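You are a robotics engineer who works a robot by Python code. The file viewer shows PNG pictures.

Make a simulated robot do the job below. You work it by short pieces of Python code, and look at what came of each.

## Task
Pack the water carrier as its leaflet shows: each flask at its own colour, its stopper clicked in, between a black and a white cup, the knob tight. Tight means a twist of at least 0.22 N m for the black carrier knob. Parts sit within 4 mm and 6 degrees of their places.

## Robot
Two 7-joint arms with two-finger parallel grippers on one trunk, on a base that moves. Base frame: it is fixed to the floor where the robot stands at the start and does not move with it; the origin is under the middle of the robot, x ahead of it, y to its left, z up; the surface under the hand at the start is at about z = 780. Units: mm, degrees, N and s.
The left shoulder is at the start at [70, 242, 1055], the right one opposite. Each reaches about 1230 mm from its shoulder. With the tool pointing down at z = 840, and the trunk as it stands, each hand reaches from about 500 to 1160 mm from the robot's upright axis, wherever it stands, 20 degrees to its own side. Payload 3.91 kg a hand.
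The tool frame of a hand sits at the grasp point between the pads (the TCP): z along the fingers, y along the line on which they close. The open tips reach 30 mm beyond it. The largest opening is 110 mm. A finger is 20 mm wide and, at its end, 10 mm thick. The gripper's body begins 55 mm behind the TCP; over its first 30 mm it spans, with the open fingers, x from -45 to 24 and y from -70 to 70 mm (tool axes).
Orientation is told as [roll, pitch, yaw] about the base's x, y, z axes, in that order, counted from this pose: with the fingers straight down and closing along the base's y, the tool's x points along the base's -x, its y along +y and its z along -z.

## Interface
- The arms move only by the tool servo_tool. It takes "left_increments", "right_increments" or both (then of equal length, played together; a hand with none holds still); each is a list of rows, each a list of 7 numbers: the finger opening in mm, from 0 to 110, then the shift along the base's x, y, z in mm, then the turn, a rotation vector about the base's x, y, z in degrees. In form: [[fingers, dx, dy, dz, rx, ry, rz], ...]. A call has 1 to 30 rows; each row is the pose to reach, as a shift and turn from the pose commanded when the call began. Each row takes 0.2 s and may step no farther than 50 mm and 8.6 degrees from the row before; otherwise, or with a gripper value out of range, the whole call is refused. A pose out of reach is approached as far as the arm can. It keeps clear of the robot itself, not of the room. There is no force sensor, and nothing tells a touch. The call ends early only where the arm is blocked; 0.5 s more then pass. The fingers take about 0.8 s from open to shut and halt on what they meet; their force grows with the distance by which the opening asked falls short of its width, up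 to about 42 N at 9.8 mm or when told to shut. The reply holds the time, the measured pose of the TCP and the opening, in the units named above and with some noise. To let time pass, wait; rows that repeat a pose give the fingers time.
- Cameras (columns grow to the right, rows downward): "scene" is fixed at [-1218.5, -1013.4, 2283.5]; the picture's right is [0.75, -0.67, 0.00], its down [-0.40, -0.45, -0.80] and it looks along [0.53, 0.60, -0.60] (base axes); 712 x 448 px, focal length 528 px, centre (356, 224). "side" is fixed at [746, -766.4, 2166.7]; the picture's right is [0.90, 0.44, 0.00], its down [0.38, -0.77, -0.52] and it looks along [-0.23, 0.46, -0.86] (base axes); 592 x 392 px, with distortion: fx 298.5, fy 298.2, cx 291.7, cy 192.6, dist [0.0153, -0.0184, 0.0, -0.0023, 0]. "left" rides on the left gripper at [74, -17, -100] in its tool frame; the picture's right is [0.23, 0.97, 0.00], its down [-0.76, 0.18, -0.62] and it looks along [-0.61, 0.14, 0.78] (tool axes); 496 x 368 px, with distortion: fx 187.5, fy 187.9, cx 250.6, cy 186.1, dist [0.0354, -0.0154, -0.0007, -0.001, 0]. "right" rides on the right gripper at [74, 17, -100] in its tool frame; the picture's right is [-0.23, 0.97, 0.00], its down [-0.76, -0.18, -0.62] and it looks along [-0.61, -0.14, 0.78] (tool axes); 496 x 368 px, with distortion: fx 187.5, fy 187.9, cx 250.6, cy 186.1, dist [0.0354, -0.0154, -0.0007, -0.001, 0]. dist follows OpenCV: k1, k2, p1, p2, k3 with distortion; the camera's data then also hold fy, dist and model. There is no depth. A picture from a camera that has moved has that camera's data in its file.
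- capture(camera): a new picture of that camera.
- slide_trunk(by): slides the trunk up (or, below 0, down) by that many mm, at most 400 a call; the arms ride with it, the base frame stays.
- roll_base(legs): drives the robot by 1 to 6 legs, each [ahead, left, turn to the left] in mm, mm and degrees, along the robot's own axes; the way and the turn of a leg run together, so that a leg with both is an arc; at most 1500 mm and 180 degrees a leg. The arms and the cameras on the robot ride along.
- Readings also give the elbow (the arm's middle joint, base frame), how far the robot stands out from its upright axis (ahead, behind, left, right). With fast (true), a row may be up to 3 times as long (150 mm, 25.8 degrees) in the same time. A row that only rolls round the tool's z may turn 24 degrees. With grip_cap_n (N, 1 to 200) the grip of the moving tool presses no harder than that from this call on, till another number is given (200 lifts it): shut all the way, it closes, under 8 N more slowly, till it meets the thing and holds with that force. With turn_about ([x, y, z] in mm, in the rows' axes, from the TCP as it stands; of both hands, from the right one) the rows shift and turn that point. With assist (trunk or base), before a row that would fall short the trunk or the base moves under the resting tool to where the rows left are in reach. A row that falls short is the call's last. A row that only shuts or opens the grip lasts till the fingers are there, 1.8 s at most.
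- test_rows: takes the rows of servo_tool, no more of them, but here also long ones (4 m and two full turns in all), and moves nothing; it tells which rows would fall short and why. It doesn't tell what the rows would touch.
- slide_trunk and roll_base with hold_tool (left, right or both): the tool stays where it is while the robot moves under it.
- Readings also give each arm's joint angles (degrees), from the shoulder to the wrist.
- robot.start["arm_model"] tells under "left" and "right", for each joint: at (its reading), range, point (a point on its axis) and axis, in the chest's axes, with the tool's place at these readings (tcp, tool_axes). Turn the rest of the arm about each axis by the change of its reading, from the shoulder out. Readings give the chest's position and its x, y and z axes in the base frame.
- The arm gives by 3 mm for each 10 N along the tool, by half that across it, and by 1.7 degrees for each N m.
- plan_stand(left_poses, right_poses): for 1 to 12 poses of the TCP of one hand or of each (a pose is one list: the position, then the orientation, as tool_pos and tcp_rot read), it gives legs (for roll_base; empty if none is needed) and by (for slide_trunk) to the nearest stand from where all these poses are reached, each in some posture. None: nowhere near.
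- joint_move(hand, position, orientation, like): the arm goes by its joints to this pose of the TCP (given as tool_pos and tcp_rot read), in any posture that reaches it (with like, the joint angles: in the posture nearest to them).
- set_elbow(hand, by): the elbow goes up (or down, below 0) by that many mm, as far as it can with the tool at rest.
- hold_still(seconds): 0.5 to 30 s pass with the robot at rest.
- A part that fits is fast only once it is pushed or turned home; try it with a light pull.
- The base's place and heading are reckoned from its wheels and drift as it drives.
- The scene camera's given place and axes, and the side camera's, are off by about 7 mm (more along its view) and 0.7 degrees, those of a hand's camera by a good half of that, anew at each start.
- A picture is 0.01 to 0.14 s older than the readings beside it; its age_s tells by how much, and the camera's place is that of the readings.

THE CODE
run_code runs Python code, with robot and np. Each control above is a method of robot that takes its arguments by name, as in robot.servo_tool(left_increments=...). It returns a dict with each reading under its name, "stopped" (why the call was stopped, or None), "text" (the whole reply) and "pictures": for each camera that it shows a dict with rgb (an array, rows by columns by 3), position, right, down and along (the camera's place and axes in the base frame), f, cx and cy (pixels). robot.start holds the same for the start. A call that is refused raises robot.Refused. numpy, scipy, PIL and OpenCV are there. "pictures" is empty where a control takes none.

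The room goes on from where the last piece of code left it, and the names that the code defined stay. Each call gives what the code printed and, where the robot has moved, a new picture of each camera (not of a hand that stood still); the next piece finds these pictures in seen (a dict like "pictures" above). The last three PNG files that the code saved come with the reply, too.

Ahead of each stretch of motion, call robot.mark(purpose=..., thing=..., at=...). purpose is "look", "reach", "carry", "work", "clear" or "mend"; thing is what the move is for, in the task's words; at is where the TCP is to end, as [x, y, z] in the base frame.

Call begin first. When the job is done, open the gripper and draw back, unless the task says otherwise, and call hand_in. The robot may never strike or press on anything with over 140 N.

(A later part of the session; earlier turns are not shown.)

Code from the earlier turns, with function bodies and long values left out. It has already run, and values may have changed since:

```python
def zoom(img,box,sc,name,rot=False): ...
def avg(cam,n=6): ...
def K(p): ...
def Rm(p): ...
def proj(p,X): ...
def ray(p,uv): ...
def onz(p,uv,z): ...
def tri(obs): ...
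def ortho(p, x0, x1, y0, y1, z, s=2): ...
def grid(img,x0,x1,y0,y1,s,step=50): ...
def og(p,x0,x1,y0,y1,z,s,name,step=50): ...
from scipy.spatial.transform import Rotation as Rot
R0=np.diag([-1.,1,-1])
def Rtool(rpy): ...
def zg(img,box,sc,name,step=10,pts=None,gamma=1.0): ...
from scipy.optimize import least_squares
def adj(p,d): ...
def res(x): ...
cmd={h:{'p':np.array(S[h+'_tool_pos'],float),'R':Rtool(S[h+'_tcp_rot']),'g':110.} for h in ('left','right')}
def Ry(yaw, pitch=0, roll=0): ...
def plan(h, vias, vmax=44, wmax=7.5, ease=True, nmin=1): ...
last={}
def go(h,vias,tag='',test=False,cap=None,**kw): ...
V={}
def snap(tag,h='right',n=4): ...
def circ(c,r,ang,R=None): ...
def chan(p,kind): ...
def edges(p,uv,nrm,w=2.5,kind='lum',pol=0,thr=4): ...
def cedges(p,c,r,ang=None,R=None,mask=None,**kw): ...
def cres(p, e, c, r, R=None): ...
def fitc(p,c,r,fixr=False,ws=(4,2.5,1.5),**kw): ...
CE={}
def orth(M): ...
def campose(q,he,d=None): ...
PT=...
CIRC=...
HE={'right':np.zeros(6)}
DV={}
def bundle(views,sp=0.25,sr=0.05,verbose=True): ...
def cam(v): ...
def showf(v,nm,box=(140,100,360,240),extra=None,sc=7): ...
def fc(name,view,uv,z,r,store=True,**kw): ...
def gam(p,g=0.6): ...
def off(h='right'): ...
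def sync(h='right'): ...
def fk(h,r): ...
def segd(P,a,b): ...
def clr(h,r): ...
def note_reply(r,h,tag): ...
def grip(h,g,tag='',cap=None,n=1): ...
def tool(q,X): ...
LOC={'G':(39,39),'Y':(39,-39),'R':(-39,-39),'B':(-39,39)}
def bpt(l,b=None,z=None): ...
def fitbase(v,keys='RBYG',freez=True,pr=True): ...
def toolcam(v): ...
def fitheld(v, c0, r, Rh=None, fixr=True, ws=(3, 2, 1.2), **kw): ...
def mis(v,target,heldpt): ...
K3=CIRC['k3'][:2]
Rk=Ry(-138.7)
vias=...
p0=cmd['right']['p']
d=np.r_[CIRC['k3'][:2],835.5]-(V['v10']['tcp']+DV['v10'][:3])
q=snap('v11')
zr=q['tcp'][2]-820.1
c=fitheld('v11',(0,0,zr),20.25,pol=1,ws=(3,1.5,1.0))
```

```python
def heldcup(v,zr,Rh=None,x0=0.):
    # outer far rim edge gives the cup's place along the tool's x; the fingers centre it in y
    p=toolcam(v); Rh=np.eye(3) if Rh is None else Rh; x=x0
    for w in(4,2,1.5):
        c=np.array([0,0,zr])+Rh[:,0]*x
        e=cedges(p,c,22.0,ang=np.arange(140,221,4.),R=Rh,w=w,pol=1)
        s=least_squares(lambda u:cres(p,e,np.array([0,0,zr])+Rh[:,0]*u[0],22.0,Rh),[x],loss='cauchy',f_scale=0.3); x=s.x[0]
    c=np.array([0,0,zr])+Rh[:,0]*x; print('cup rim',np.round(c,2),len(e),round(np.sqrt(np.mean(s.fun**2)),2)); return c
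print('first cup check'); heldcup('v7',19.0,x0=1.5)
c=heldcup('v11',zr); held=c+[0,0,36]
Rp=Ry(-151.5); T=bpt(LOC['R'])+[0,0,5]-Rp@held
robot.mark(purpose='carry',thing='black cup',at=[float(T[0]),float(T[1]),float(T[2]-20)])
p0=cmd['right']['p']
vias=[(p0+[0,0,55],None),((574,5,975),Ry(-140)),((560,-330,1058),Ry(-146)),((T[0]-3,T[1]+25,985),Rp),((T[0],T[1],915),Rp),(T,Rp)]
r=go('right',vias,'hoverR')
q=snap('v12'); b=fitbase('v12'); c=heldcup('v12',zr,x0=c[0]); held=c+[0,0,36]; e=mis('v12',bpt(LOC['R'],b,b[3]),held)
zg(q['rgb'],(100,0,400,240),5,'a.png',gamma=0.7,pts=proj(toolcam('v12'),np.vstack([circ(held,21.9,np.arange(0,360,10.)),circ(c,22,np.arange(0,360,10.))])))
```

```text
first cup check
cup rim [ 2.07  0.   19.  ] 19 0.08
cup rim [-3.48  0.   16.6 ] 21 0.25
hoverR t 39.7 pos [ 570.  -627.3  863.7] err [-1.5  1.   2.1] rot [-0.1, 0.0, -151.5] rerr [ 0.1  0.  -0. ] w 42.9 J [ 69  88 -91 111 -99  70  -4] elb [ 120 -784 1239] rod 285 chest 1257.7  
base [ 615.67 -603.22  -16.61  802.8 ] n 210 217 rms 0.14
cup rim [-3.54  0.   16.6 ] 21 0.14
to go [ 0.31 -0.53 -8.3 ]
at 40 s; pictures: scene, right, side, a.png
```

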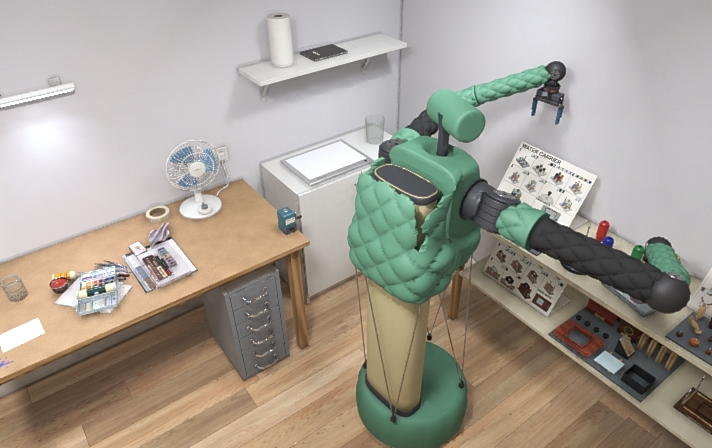

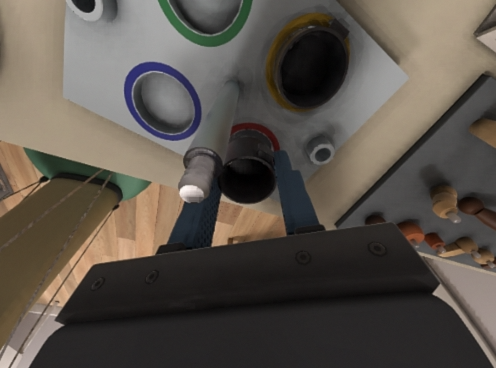

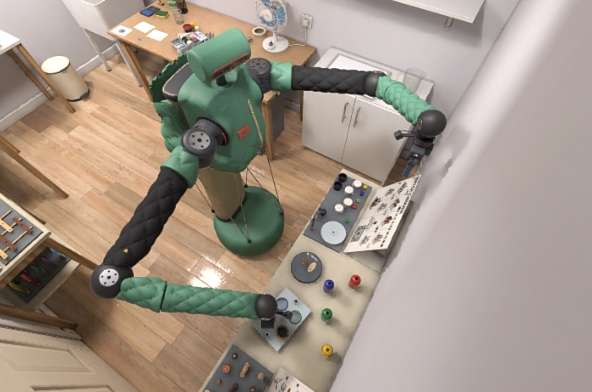

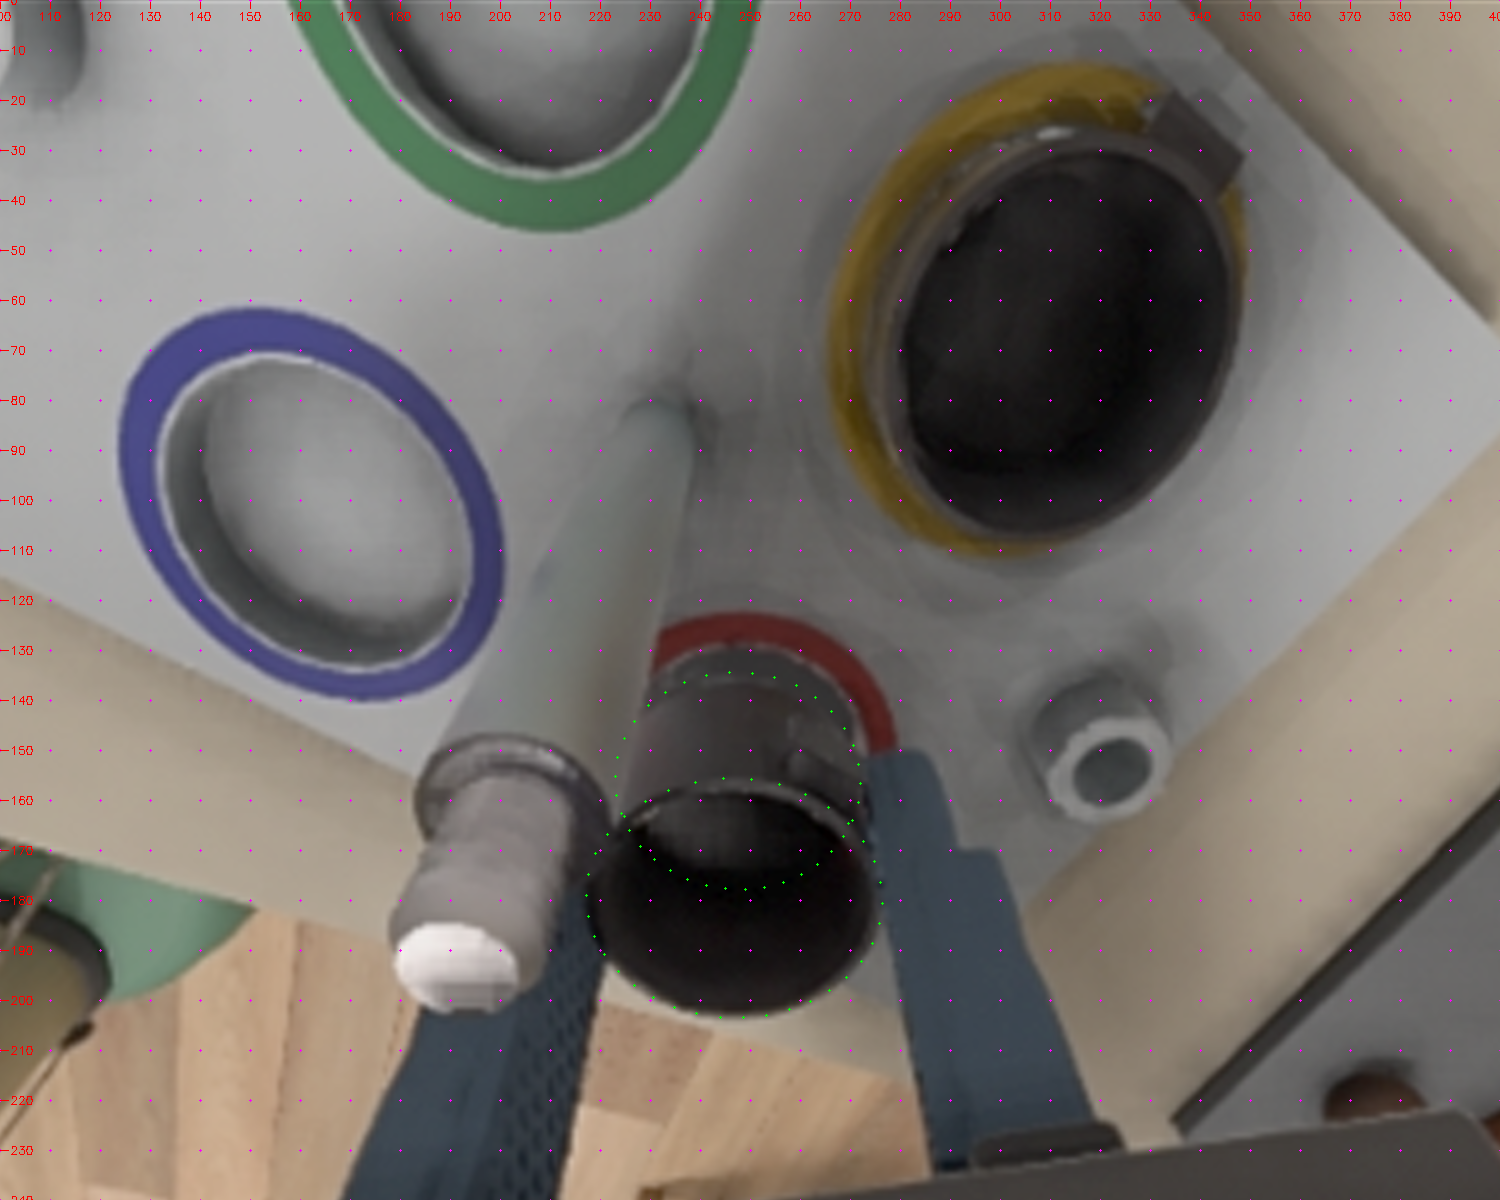

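```python
def locate(v,items,pr=True):
    # true shift of the hand against known circles; items: (centre, r, kwargs)
    q=V[v]; d=np.zeros(6)
    for w in(4,2,1.2):
        p=campose(q,HE[q['hand']],d); E=[cedges(p,c,r,w=w,**kw) for c,r,kw in items]
        def f(x):
            p=campose(q,HE[q['hand']],np.r_[x,0,0,0]); return np.concatenate([cres(p,e,np.array(c),r) for e,(c,r,kw) in zip(E,items) if len(e)]+[x*0.1])
        s=least_squares(f,d[:3],loss='cauchy',f_scale=0.25); d[:3]=s.x
    k=np.abs(s.fun)<0.6; DV[v]=d
    if pr: print(v,'shift',np.round(d[:3],2),'tcp',np.round(q['tcp']+d[:3],2),'n',k.sum(),len(k),round(np.sqrt(np.mean(s.fun[k]**2)),2))
    return q['tcp']+d[:3]
WH=lambda ks:[(CIRC[k][:3],22.0,dict(pol=-1)) for k in ks]
RG=lambda ks='RBYG':[(bpt(LOC[k]),28.75,dict(kind='sat',pol=-1,thr=6,ang=np.arange(0,360,4.))) for k in ks]
t=locate('v11',WH(['w2','w3','w4'])); print(tool(dict(V['v11'],tcp=t),CIRC['k3'][:3]))
t=locate('v6',WH(['w2','w3'])); print(tool(dict(V['v6'],tcp=t),CIRC['k4'][:3]))
t=locate('v12',RG())
def fitz(v,c,r,ws=(3,1.5,1.2),freer=False,**kw):
    p=cam(v); x=np.r_[c,r]
    for w in ws:
        e=cedges(p,x[:3],x[3],w=w,**kw); s=least_squares(lambda x:np.r_[cres(p,e,x[:3],x[3]),(x[3]-r)*(0 if freer else 100)],x,loss='cauchy',f_scale=0.25); x=s.x
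    k=np.abs(s.fun)<0.6; print('circle',np.round(x,2),'n',k.sum(),len(k),round(np.sqrt(np.mean(s.fun[k]**2)),2)); return x
fitz('v12',bpt(LOC['Y'],z=824),20.25,pol=1); print(bpt(LOC['Y']))
```

```text
v11 shift [ 1.45  0.26 -0.26] tcp [581.75  61.86 836.44] n 143 143 0.2
[-2.62759746  0.71037809 16.2157179 ]
v6 shift [-0.22 -0.04 -0.01] tcp [576.98  -5.54 838.79] n 96 96 0.15
[ 1.85764555  0.86715581 18.58849739]
v12 shift [ 1.16 -0.43  1.24] tcp [ 571.16 -627.73  864.94] n 213 220 0.2
circle [ 642.84 -650.93  827.27   20.25] n 33 39 0.21
[ 643.19274674 -652.11678172  804.05      ]
at 40 s; pictures: none, as the robot has not moved
```

```python
p0=cmd['right']['p']; e=np.array([0.1,-0.7,-8.6])
r=go('right',[(p0+[e[0],e[1],e[2]+2],),(p0+[e[0],e[1],e[2]-15.3],)],'in',vmax=5.5)
q=snap('v13'); b=fitbase('v13'); c=heldcup('v13',16.2,x0=-3.2); e=mis('v13',bpt(LOC['R'],b,b[3]),c+[0,0,36])
zg(q['rgb'],(170,100,310,220),9,'a.png',gamma=0.7,pts=proj(toolcam('v13'),circ(c,22,np.arange(0,360,10.))))
```

```text
in t 41.3 pos [ 570.3 -627.9  836.8] err [-1.3  1.1 -1. ] rot [0.1, -0.2, -151.4] rerr [-0.2  0.1  0.1] w 42.9 J [  67   87  -91  110 -100   67   -4] elb [ 129 -781 1231] rod 280 chest 1257.7  
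base [ 616.   -603.81  -16.47  802.04] n 184 191 rms 0.15
cup rim [-3.3  0.  16.2] 21 0.15
to go [ 0.26 -0.51 17.42]
at 41 s; pictures: scene, right, side, a.png
```

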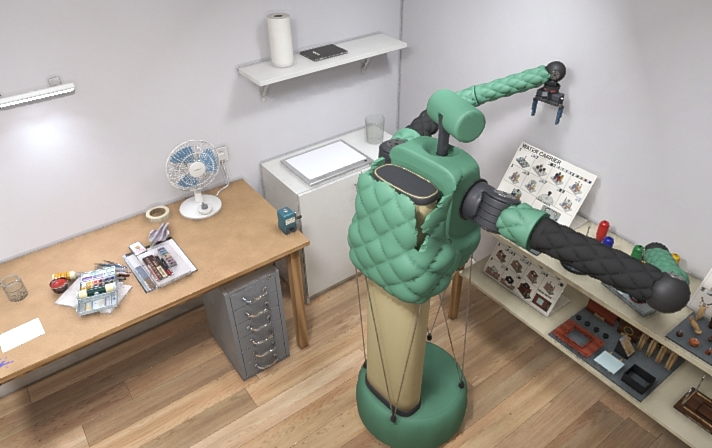

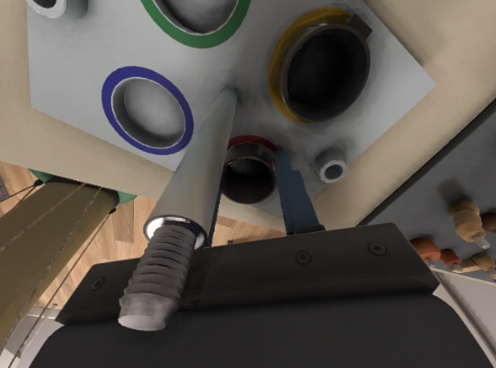

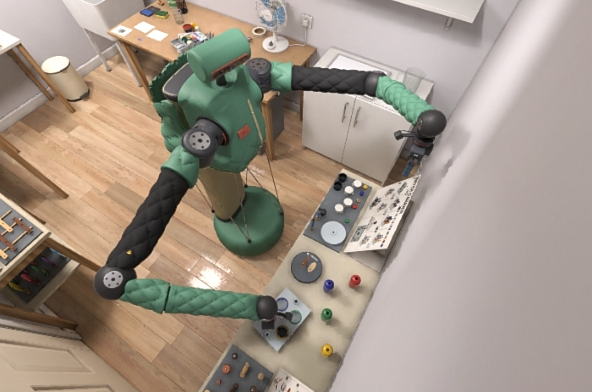

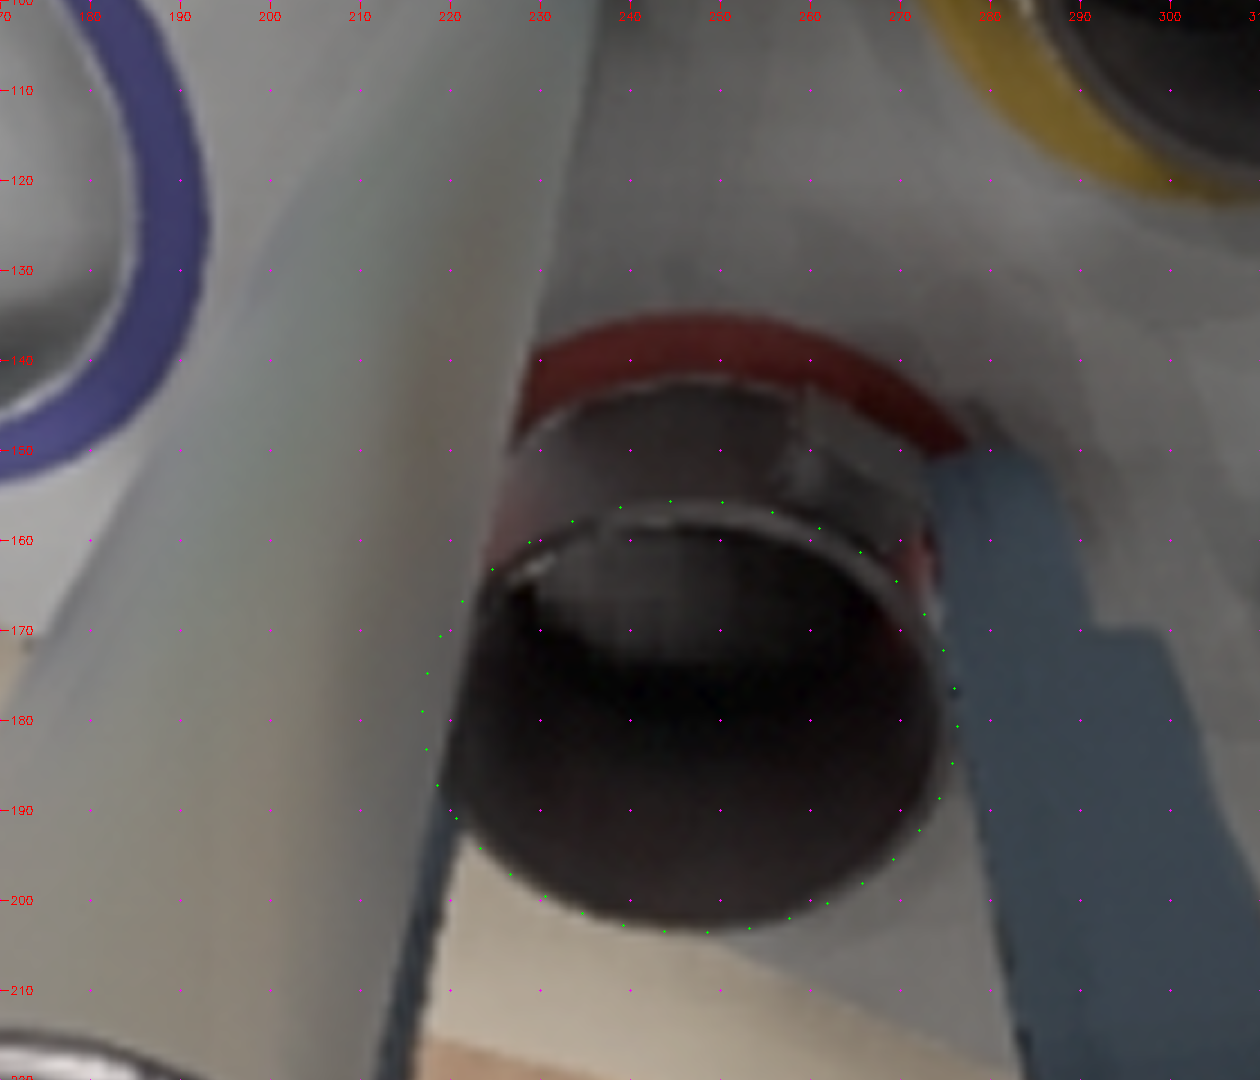

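```python
robot.mark(purpose='clear',thing='black cup',at=[570,-628,960])
grip('right',56,'open')
Rk=Ry(-48.7,10); rim=np.array([-1.0,0,18]); G=np.r_[CIRC['k2'][:2],820.1]-Rk@rim
robot.mark(purpose='reach',thing='black cup',at=G.tolist())
p0=cmd['right']['p']
vias=[(p0+[0,0,90],None),((566,-600,995),Ry(-147)),((560,-340,1045),Ry(-105,4)),((G[0],G[1]-45,980),Ry(-54,9)),((G[0],G[1],900),Rk),(G+[0,0,24],Rk,58)]
r=go('right',vias,'overk2')
q=snap('v14'); t=locate('v14',WH(['w1','w2','w3'])+[(CIRC['k2'][:3],20.25,dict(pol=1))])
zg(q['rgb'],(100,0,496,240),3.5,'a.png',step=50,gamma=0.7,pts=proj(cam('v14'),circ(CIRC['k2'][:3],22,np.arange(0,360,10.))))
fc('k1','v14',CIRC['k1'][:3],820.1,20.25,pol=1,ws=(3,1.5,1.2),store=False)
```

```text
open t 42.1 pos [ 571.6 -626.9  836.9] err [ 0.   2.1 -0.9] rot [0.0, -0.2, -151.4] rerr [-0.1  0.2  0.1] w 56.3 J [  67   87  -91  110 -100   67   -4] elb [ 128 -780 1231] rod 279 chest 1257.7  
overk2 t 48.6 pos [580.9 128.8 860.7] err [-0.7  2.9 -1. ] rot [0.0, -9.9, -48.5] rerr [0.1 0.1 0.2] w 58.0 J [  75   15  -98  111 -114   93  -33] elb [ 582 -345 1116] rod 135 chest 1257.3  
v14 shift [0.13 0.06 0.94] tcp [581.03 128.86 861.64] n 174 195 0.23
k1 v14 [588.74 185.25 820.1 ] 20.03 48 0.34
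at 49 s; pictures: scene, right, side, a.png
```

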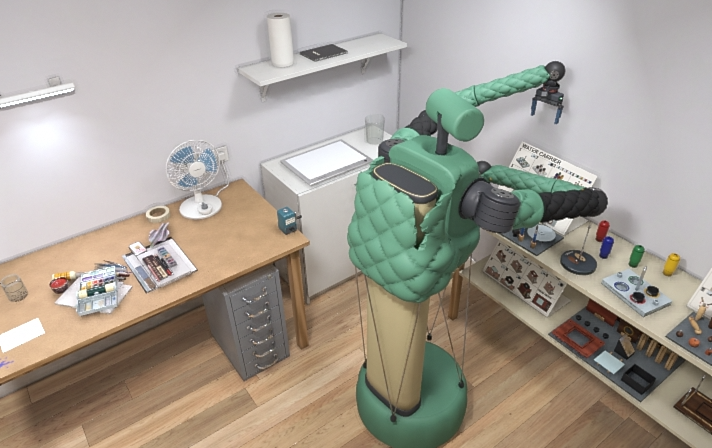

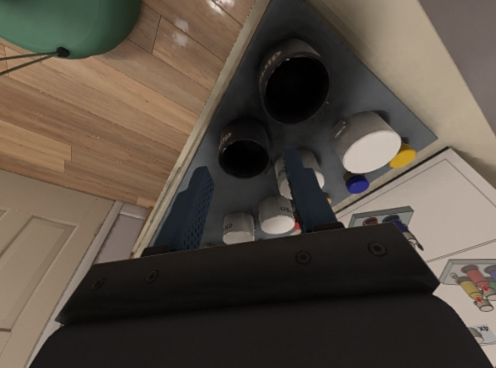

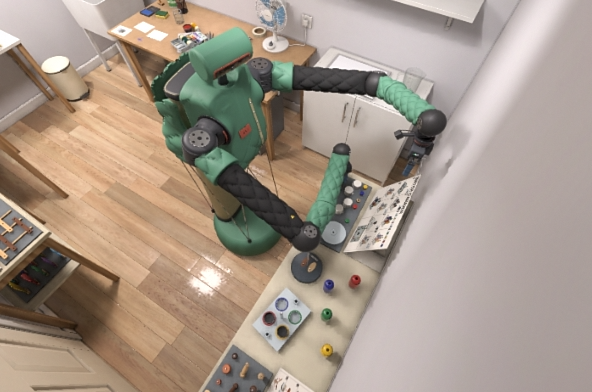

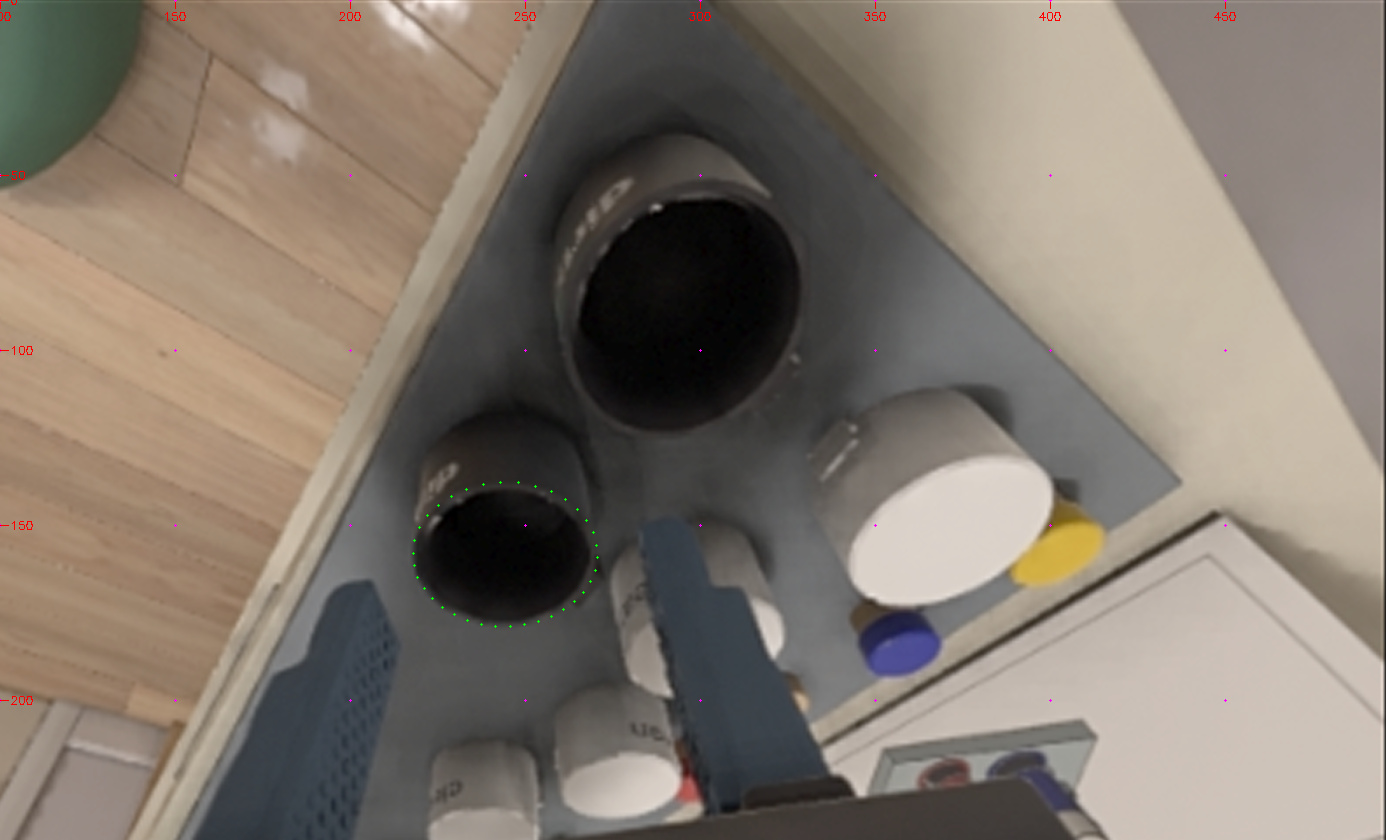

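```python
p0=cmd['right']['p']; d=G-t
r=go('right',[(p0+d*[1,1,0.3],),(p0+d,)],'down',vmax=14)
grip('right',0,'grip',cap=30)
q=snap('v15'); t=locate('v15',WH(['w1','w3'])+[(np.array([588.6,185.5,820.1]),20.25,dict(pol=1))])
Rh=q['R'].T@R0   # world-level axes in the tool frame
Rh=Rot.from_euler('y',10,degrees=True).as_matrix(); print(Rh[:,2],q['R'].T@[0,0,-1])
ct=tool(dict(q,tcp=t),np.r_[CIRC['k2'][:2],820.1]); print(ct)
zr=ct[2]-ct[0]*Rh[2,0]/Rh[0,0]
c=heldcup('v15',zr,Rh,x0=ct[0]); held=c+Rh[:,2]*36
assert 41<last['right'][2]<45
Rp=Ry(-61.5,10); T=bpt(LOC['B'])+[0,0,5]-Rp@held
robot.mark(purpose='carry',thing='black cup',at=[float(T[0]),float(T[1]),float(T[2]-22)])
p0=cmd['right']['p']
vias=[(p0+[0,0,55],None),((578,40,975),Ry(-50,10)),((560,-330,1058),Ry(-57,10)),((T[0]-3,T[1]+20,985),Rp),((T[0],T[1],915),Rp),(T,Rp)]
r=go('right',vias,'hoverB')
q=snap('v16'); b=fitbase('v16'); c=heldcup('v16',zr,Rh,x0=c[0]); held=c+Rh[:,2]*36; e=mis('v16',bpt(LOC['B'],b,b[3]),held)
zg(q['rgb'],(100,60,400,240),5,'a.png',gamma=0.7,pts=proj(toolcam('v16'),np.vstack([circ(held,21.9,np.arange(0,360,10.),Rh),circ(c,22,np.arange(0,360,10.),Rh)])))
```

```text
down t 49.8 pos [581.8 125.9 836.8] err [-0.4  3.  -0.9] rot [0.0, -9.9, -48.5] rerr [0.1 0.1 0.2] w 58.0 J [  74   15  -99  110 -116   92  -34] elb [ 576 -345 1099] rod 123 chest 1257.3  
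grip t 51.0 pos [581.9 126.3 836.5] err [-0.3  3.4 -1.2] rot [-0.3, -10.0, -48.5] rerr [-0.2  0.2  0.1] w 43.3 J [  74   15  -99  110 -116   92  -34] elb [ 582 -346 1101] rod 123 chest 1257.3  
v15 shift [ 0.93 -0.52 -1.17] tcp [582.83 125.78 835.33] n 115 122 0.18
[0.17364818 0.         0.98480775] [0.17364818 0.00515642 0.98479425]
[-0.53317725 -0.74252419 15.56253719]
cup rim [ 1.06  0.   15.28] 21 0.32
hoverB t 56.7 pos [ 589.  -552.7  858.2] err [-0.7  1.1 -2.1] rot [0.0, -10.0, -61.4] rerr [-0.   0.   0.1] w 43.3 J [  74   83  -97  118 -114   72  -78] elb [ 167 -774 1223] rod 187 chest 1257.6  
base [ 615.89 -604.13  -16.73  802.99] n 165 167 rms 0.13
cup rim [-0.23  0.   15.51] 20 0.27
to go [-0.64 -0.29 -3.98]
at 57 s; pictures: scene, right, side, a.png
```

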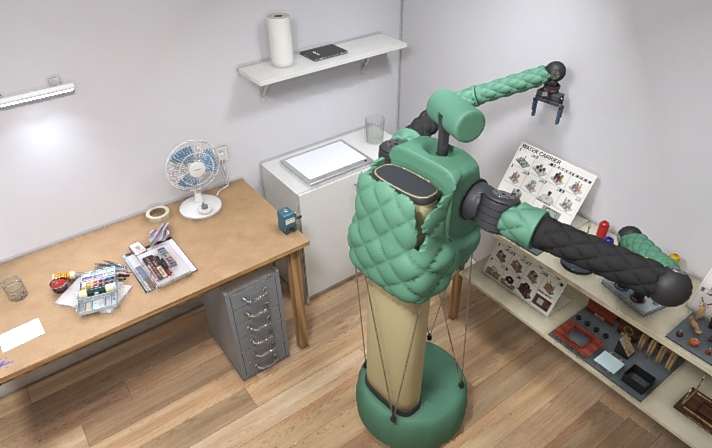

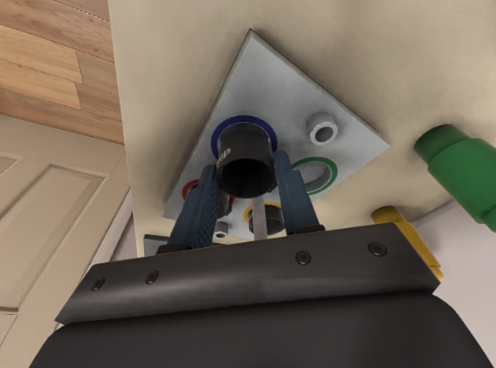

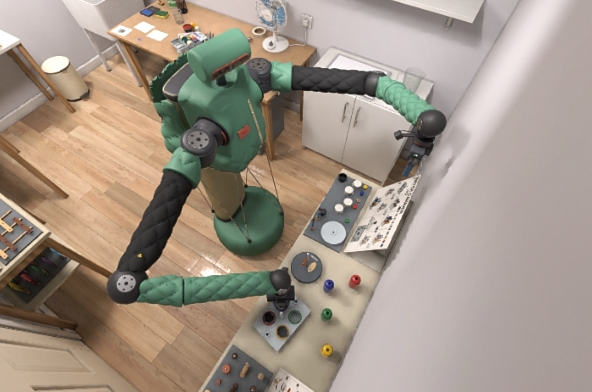

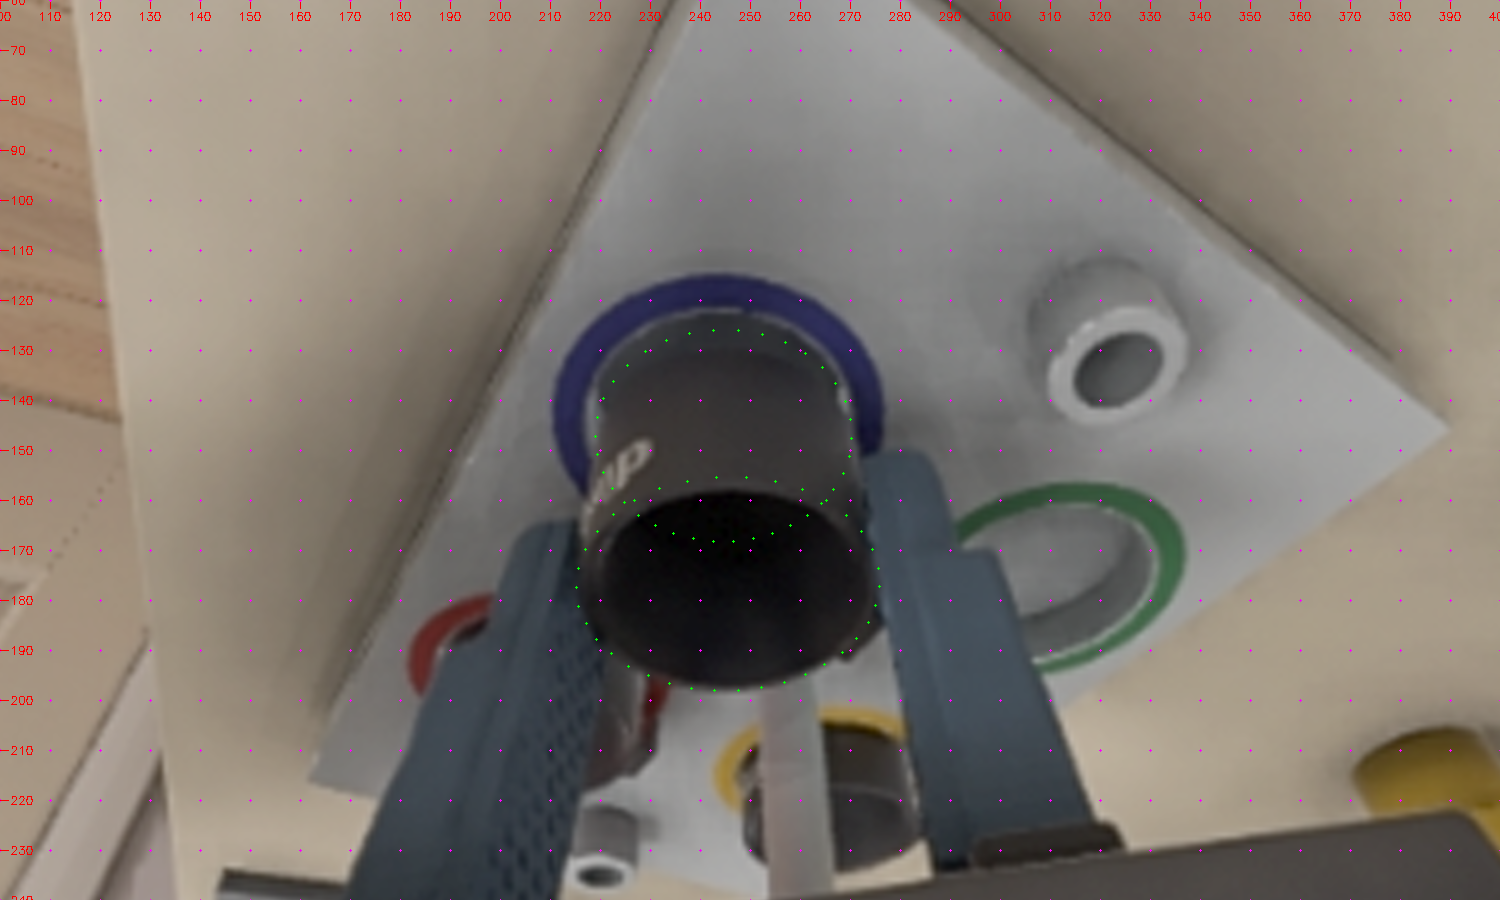

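```python
p0=cmd['right']['p']; e=np.array([-0.85,0.1,-4.0])
r=go('right',[(p0+[e[0],e[1],e[2]+1],),(p0+[e[0],e[1],e[2]-15.5],)],'in',vmax=5.5)
q=snap('v17'); b=fitbase('v17'); c=heldcup('v17',zr,Rh,x0=c[0]); held=c+Rh[:,2]*36; e=mis('v17',bpt(LOC['B'],b,b[3]),held)
zg(q['rgb'],(170,100,310,220),9,'a.png',gamma=0.7,pts=proj(toolcam('v17'),circ(c,22,np.arange(0,360,10.),Rh)))
```

```text
in t 58.3 pos [ 589.1 -552.5  840. ] err [ 0.2  1.2 -0.8] rot [0.0, -9.9, -61.4] rerr [0.1 0.  0.1] w 43.3 J [  72   82  -97  117 -115   71  -78] elb [ 174 -770 1221] rod 181 chest 1257.6  
base [ 616.79 -603.49  -16.69  803.41] n 157 158 rms 0.16
cup rim [-0.26  0.   15.52] 19 0.36
to go [ 0.17  0.08 14.65]
at 58 s; pictures: scene, right, side, a.png
```

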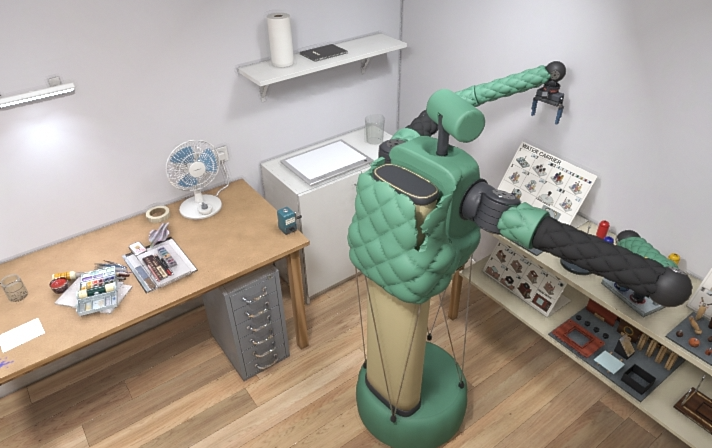

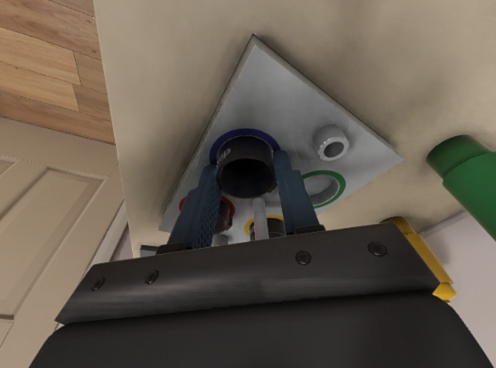

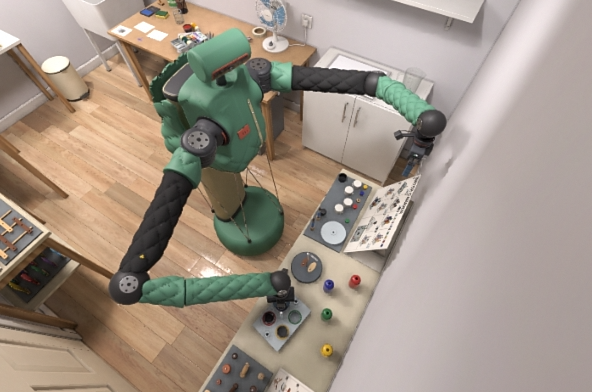

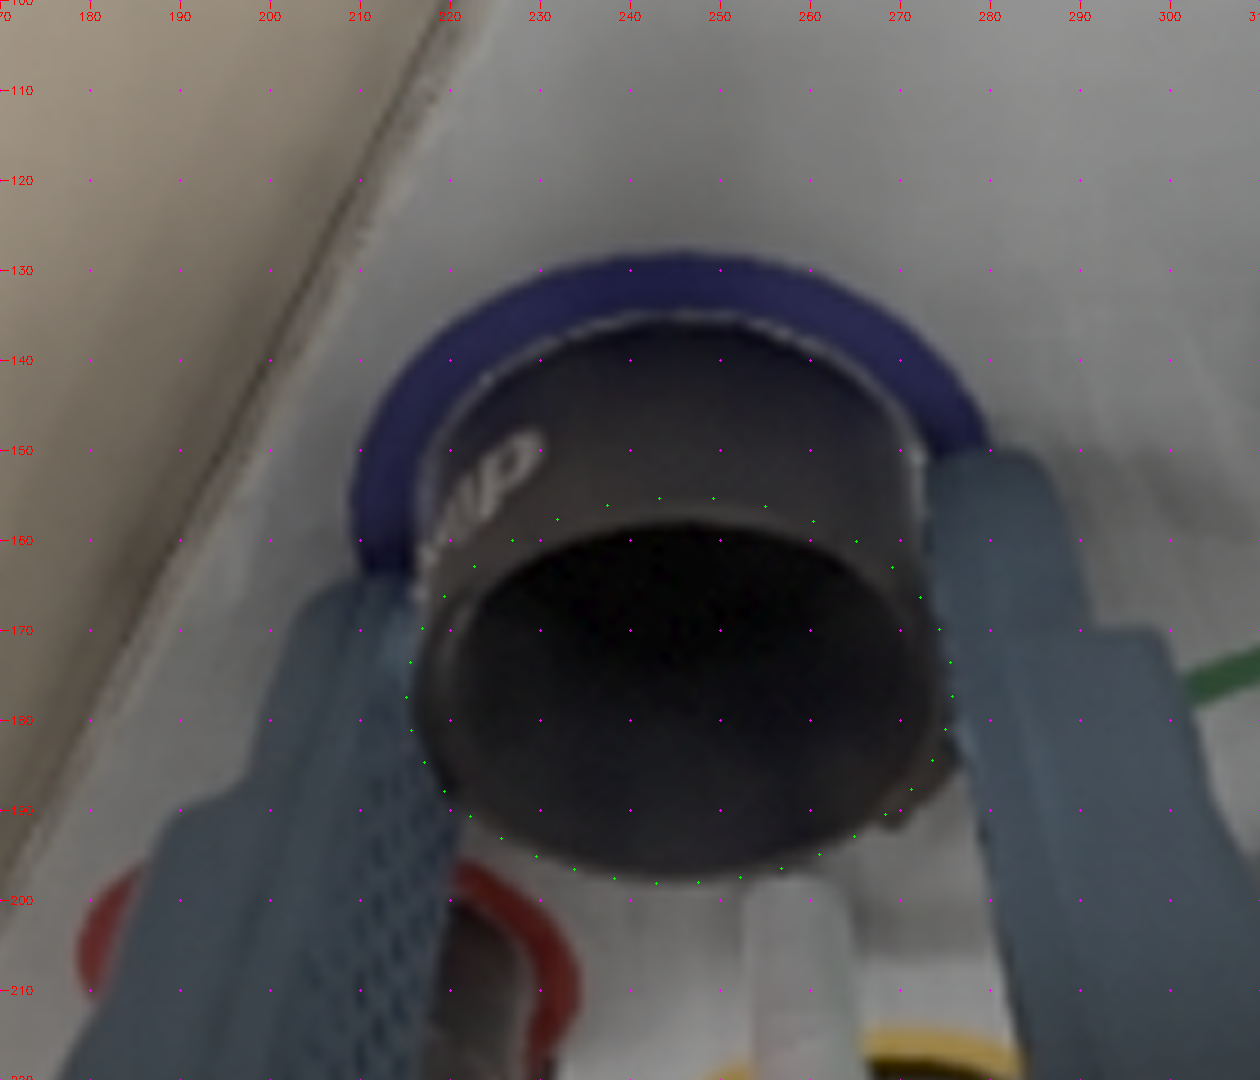

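```python
robot.mark(purpose='clear',thing='black cup',at=[589,-552,960])
grip('right',56,'open')
Rk=Ry(12.8); K1=np.array([588.6,185.6,820.1]); G=K1+[0,0,17]
robot.mark(purpose='reach',thing='black cup',at=G.tolist())
p0=cmd['right']['p']
vias=[(p0+[0,0,90],None),((575,-520,1000),Ry(-58,9)),((558,-320,1045),Ry(-35,5)),((G[0]-3,G[1]-70,965),Ry(9,0)),((G[0]+0.5,G[1]-3,895),Rk),(G+[0.5,-3,24],Rk,58)]
r=go('right',vias,'overk1')
q=snap('v18'); t=locate('v18',WH(['w1','w2','w3'])); c,rr,e=fc('k1','v18',K1,820.1,20.25,pol=1,ws=(3,1.5,1.2))
zg(q['rgb'],(50,0,400,240),4,'a.png',step=50,gamma=0.7,pts=proj(cam('v18'),circ(K1,22,np.arange(0,360,10.))))
```

```text
open t 59.1 pos [ 589.4 -552.7  840.1] err [ 0.5  1.  -0.7] rot [0.0, -9.8, -61.3] rerr [0.2 0.1 0.2] w 56.4 J [  72   82  -97  117 -115   71  -78] elb [ 174 -770 1221] rod 181 chest 1257.6  
overk1 t 65.7 pos [589.9 183.2 863.5] err [0.8 0.6 2.4] rot [0.0, 0.1, 12.9] rerr [-0.   0.1  0.1] w 58.1 J [  76   12  -98  105 -107   84  -97] elb [ 589 -310 1122] rod 148 chest 1256.5  
v18 shift [-0.01  1.06 -1.17] tcp [589.89 184.26 862.33] n 109 131 0.23
k1 v18 [587.97 185.45 820.1 ] 20.16 51 0.15
at 66 s; pictures: scene, right, side, a.png
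```

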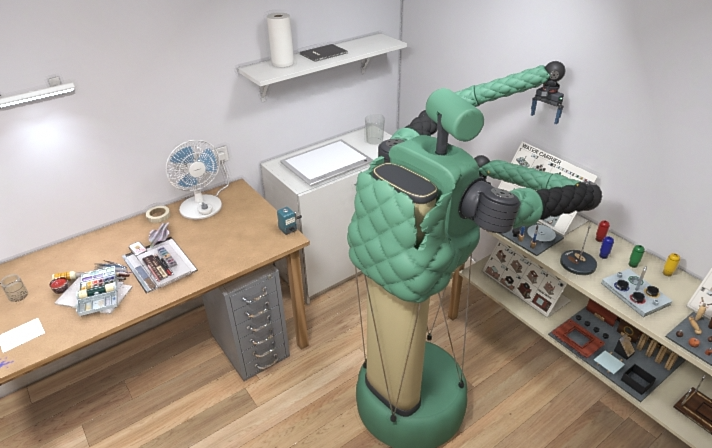

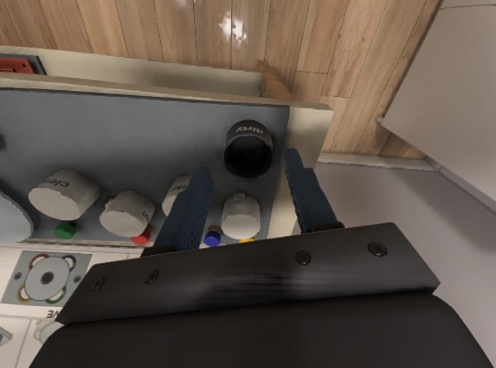

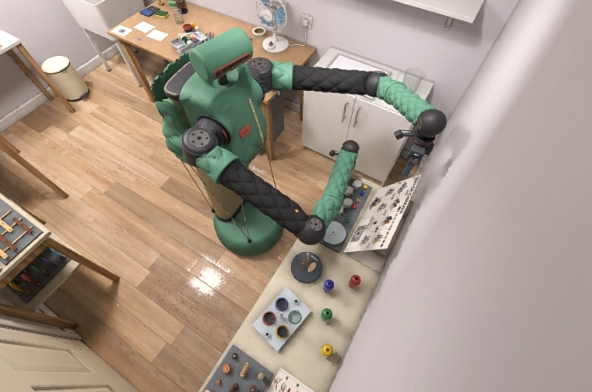

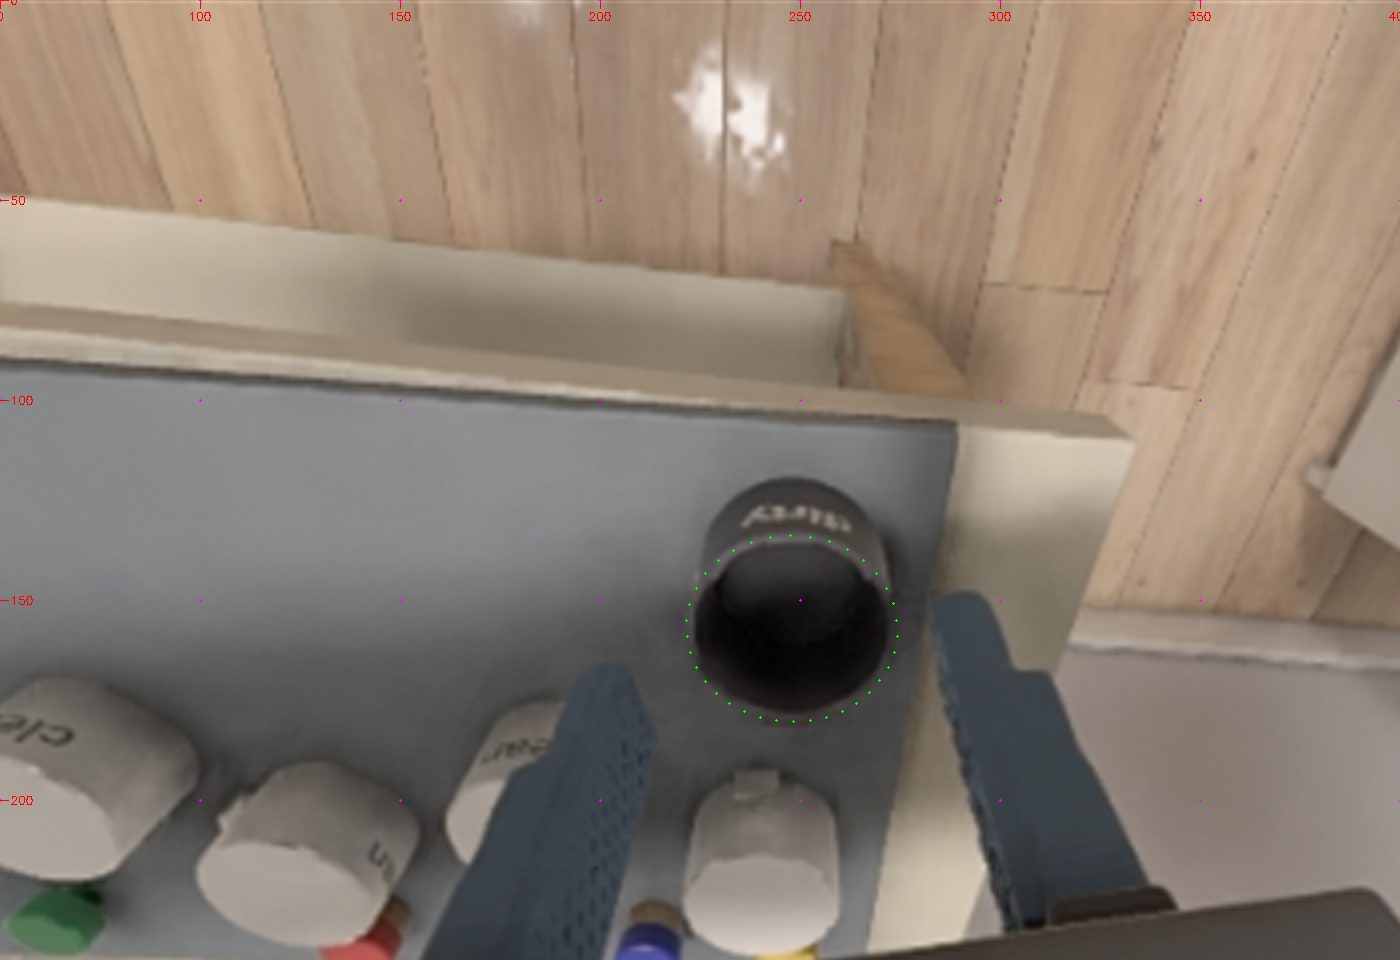

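```python
K1=np.r_[c[:2],820.1]; p0=cmd['right']['p']; d=K1+[0,0,17]-t
r=go('right',[(p0+d*[1,1,0.3],),(p0+d,)],'down',vmax=14)
grip('right',0,'grip',cap=30)
q=snap('v19'); t=locate('v19',WH(['w1','w3','w4']))
ct=tool(dict(q,tcp=t),K1); print(ct); zr=ct[2]
c=heldcup('v19',zr,x0=ct[0]); held=np.array([ct[0],0,zr+36])
assert 41<last['right'][2]<45
Rp=Ry(0); T=bpt(LOC['G'])+[0,0,6]-Rp@held
robot.mark(purpose='carry',thing='black cup',at=[float(T[0]),float(T[1]),float(T[2]-22)])
p0=cmd['right']['p']
vias=[(p0+[0,0,55],None),((590,60,975),Ry(10)),((600,-330,1065),Ry(5)),((T[0]-8,T[1]+25,995),Rp),((T[0],T[1],915),Rp),(T,Rp)]
r=go('right',vias,'hoverG')
q=snap('v20'); b=fitbase('v20'); c=heldcup('v20',zr,x0=ct[0]); held=c+[0,0,36]; e=mis('v20',bpt(LOC['G'],b,b[3]),held)
zg(q['rgb'],(100,0,400,240),5,'a.png',gamma=0.7,pts=proj(toolcam('v20'),np.vstack([circ(held,21.9,np.arange(0,360,10.)),circ(c,22,np.arange(0,360,10.))])))
```

```text
down t 66.7 pos [588.  184.6 837.5] err [0.8 0.8 1.6] rot [0.0, 0.1, 13.0] rerr [-0.   0.1  0.2] w 58.1 J [  75   11  -99  104 -108   83  -98] elb [ 588 -310 1107] rod 137 chest 1256.5  
grip t 67.7 pos [587.8 184.4 837.1] err [0.6 0.6 1.2] rot [0.0, 0.3, 13.0] rerr [-0.1  0.3  0.2] w 43.1 J [  75   11  -99  104 -108   83  -98] elb [ 586 -310 1110] rod 137 chest 1256.5  
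v19 shift [ 1.4  -0.93 -1.73] tcp [589.2  183.47 835.37] n 101 111 0.27
[ 0.67251954  2.20545875 15.27185786]
cup rim [ 2.43  0.   15.27] 21 0.27
hoverG t 73.7 pos [ 665.7 -575.8  860.7] err [-0.3  1.5 -0.6] rot [0.0, 0.0, 0.1] rerr [0.  0.  0.1] w 43.1 J [  74   77  -94  104  -99   72 -152] elb [ 218 -760 1214] rod 232 chest 1259.0  
base [ 616.01 -603.7   -16.57  804.64] n 177 178 rms 0.13
cup rim [ 0.71  0.   15.27] 14 0.07
to go [-0.48 -1.64 -4.79]
at 74 s; pictures: scene, right, side, a.png
```

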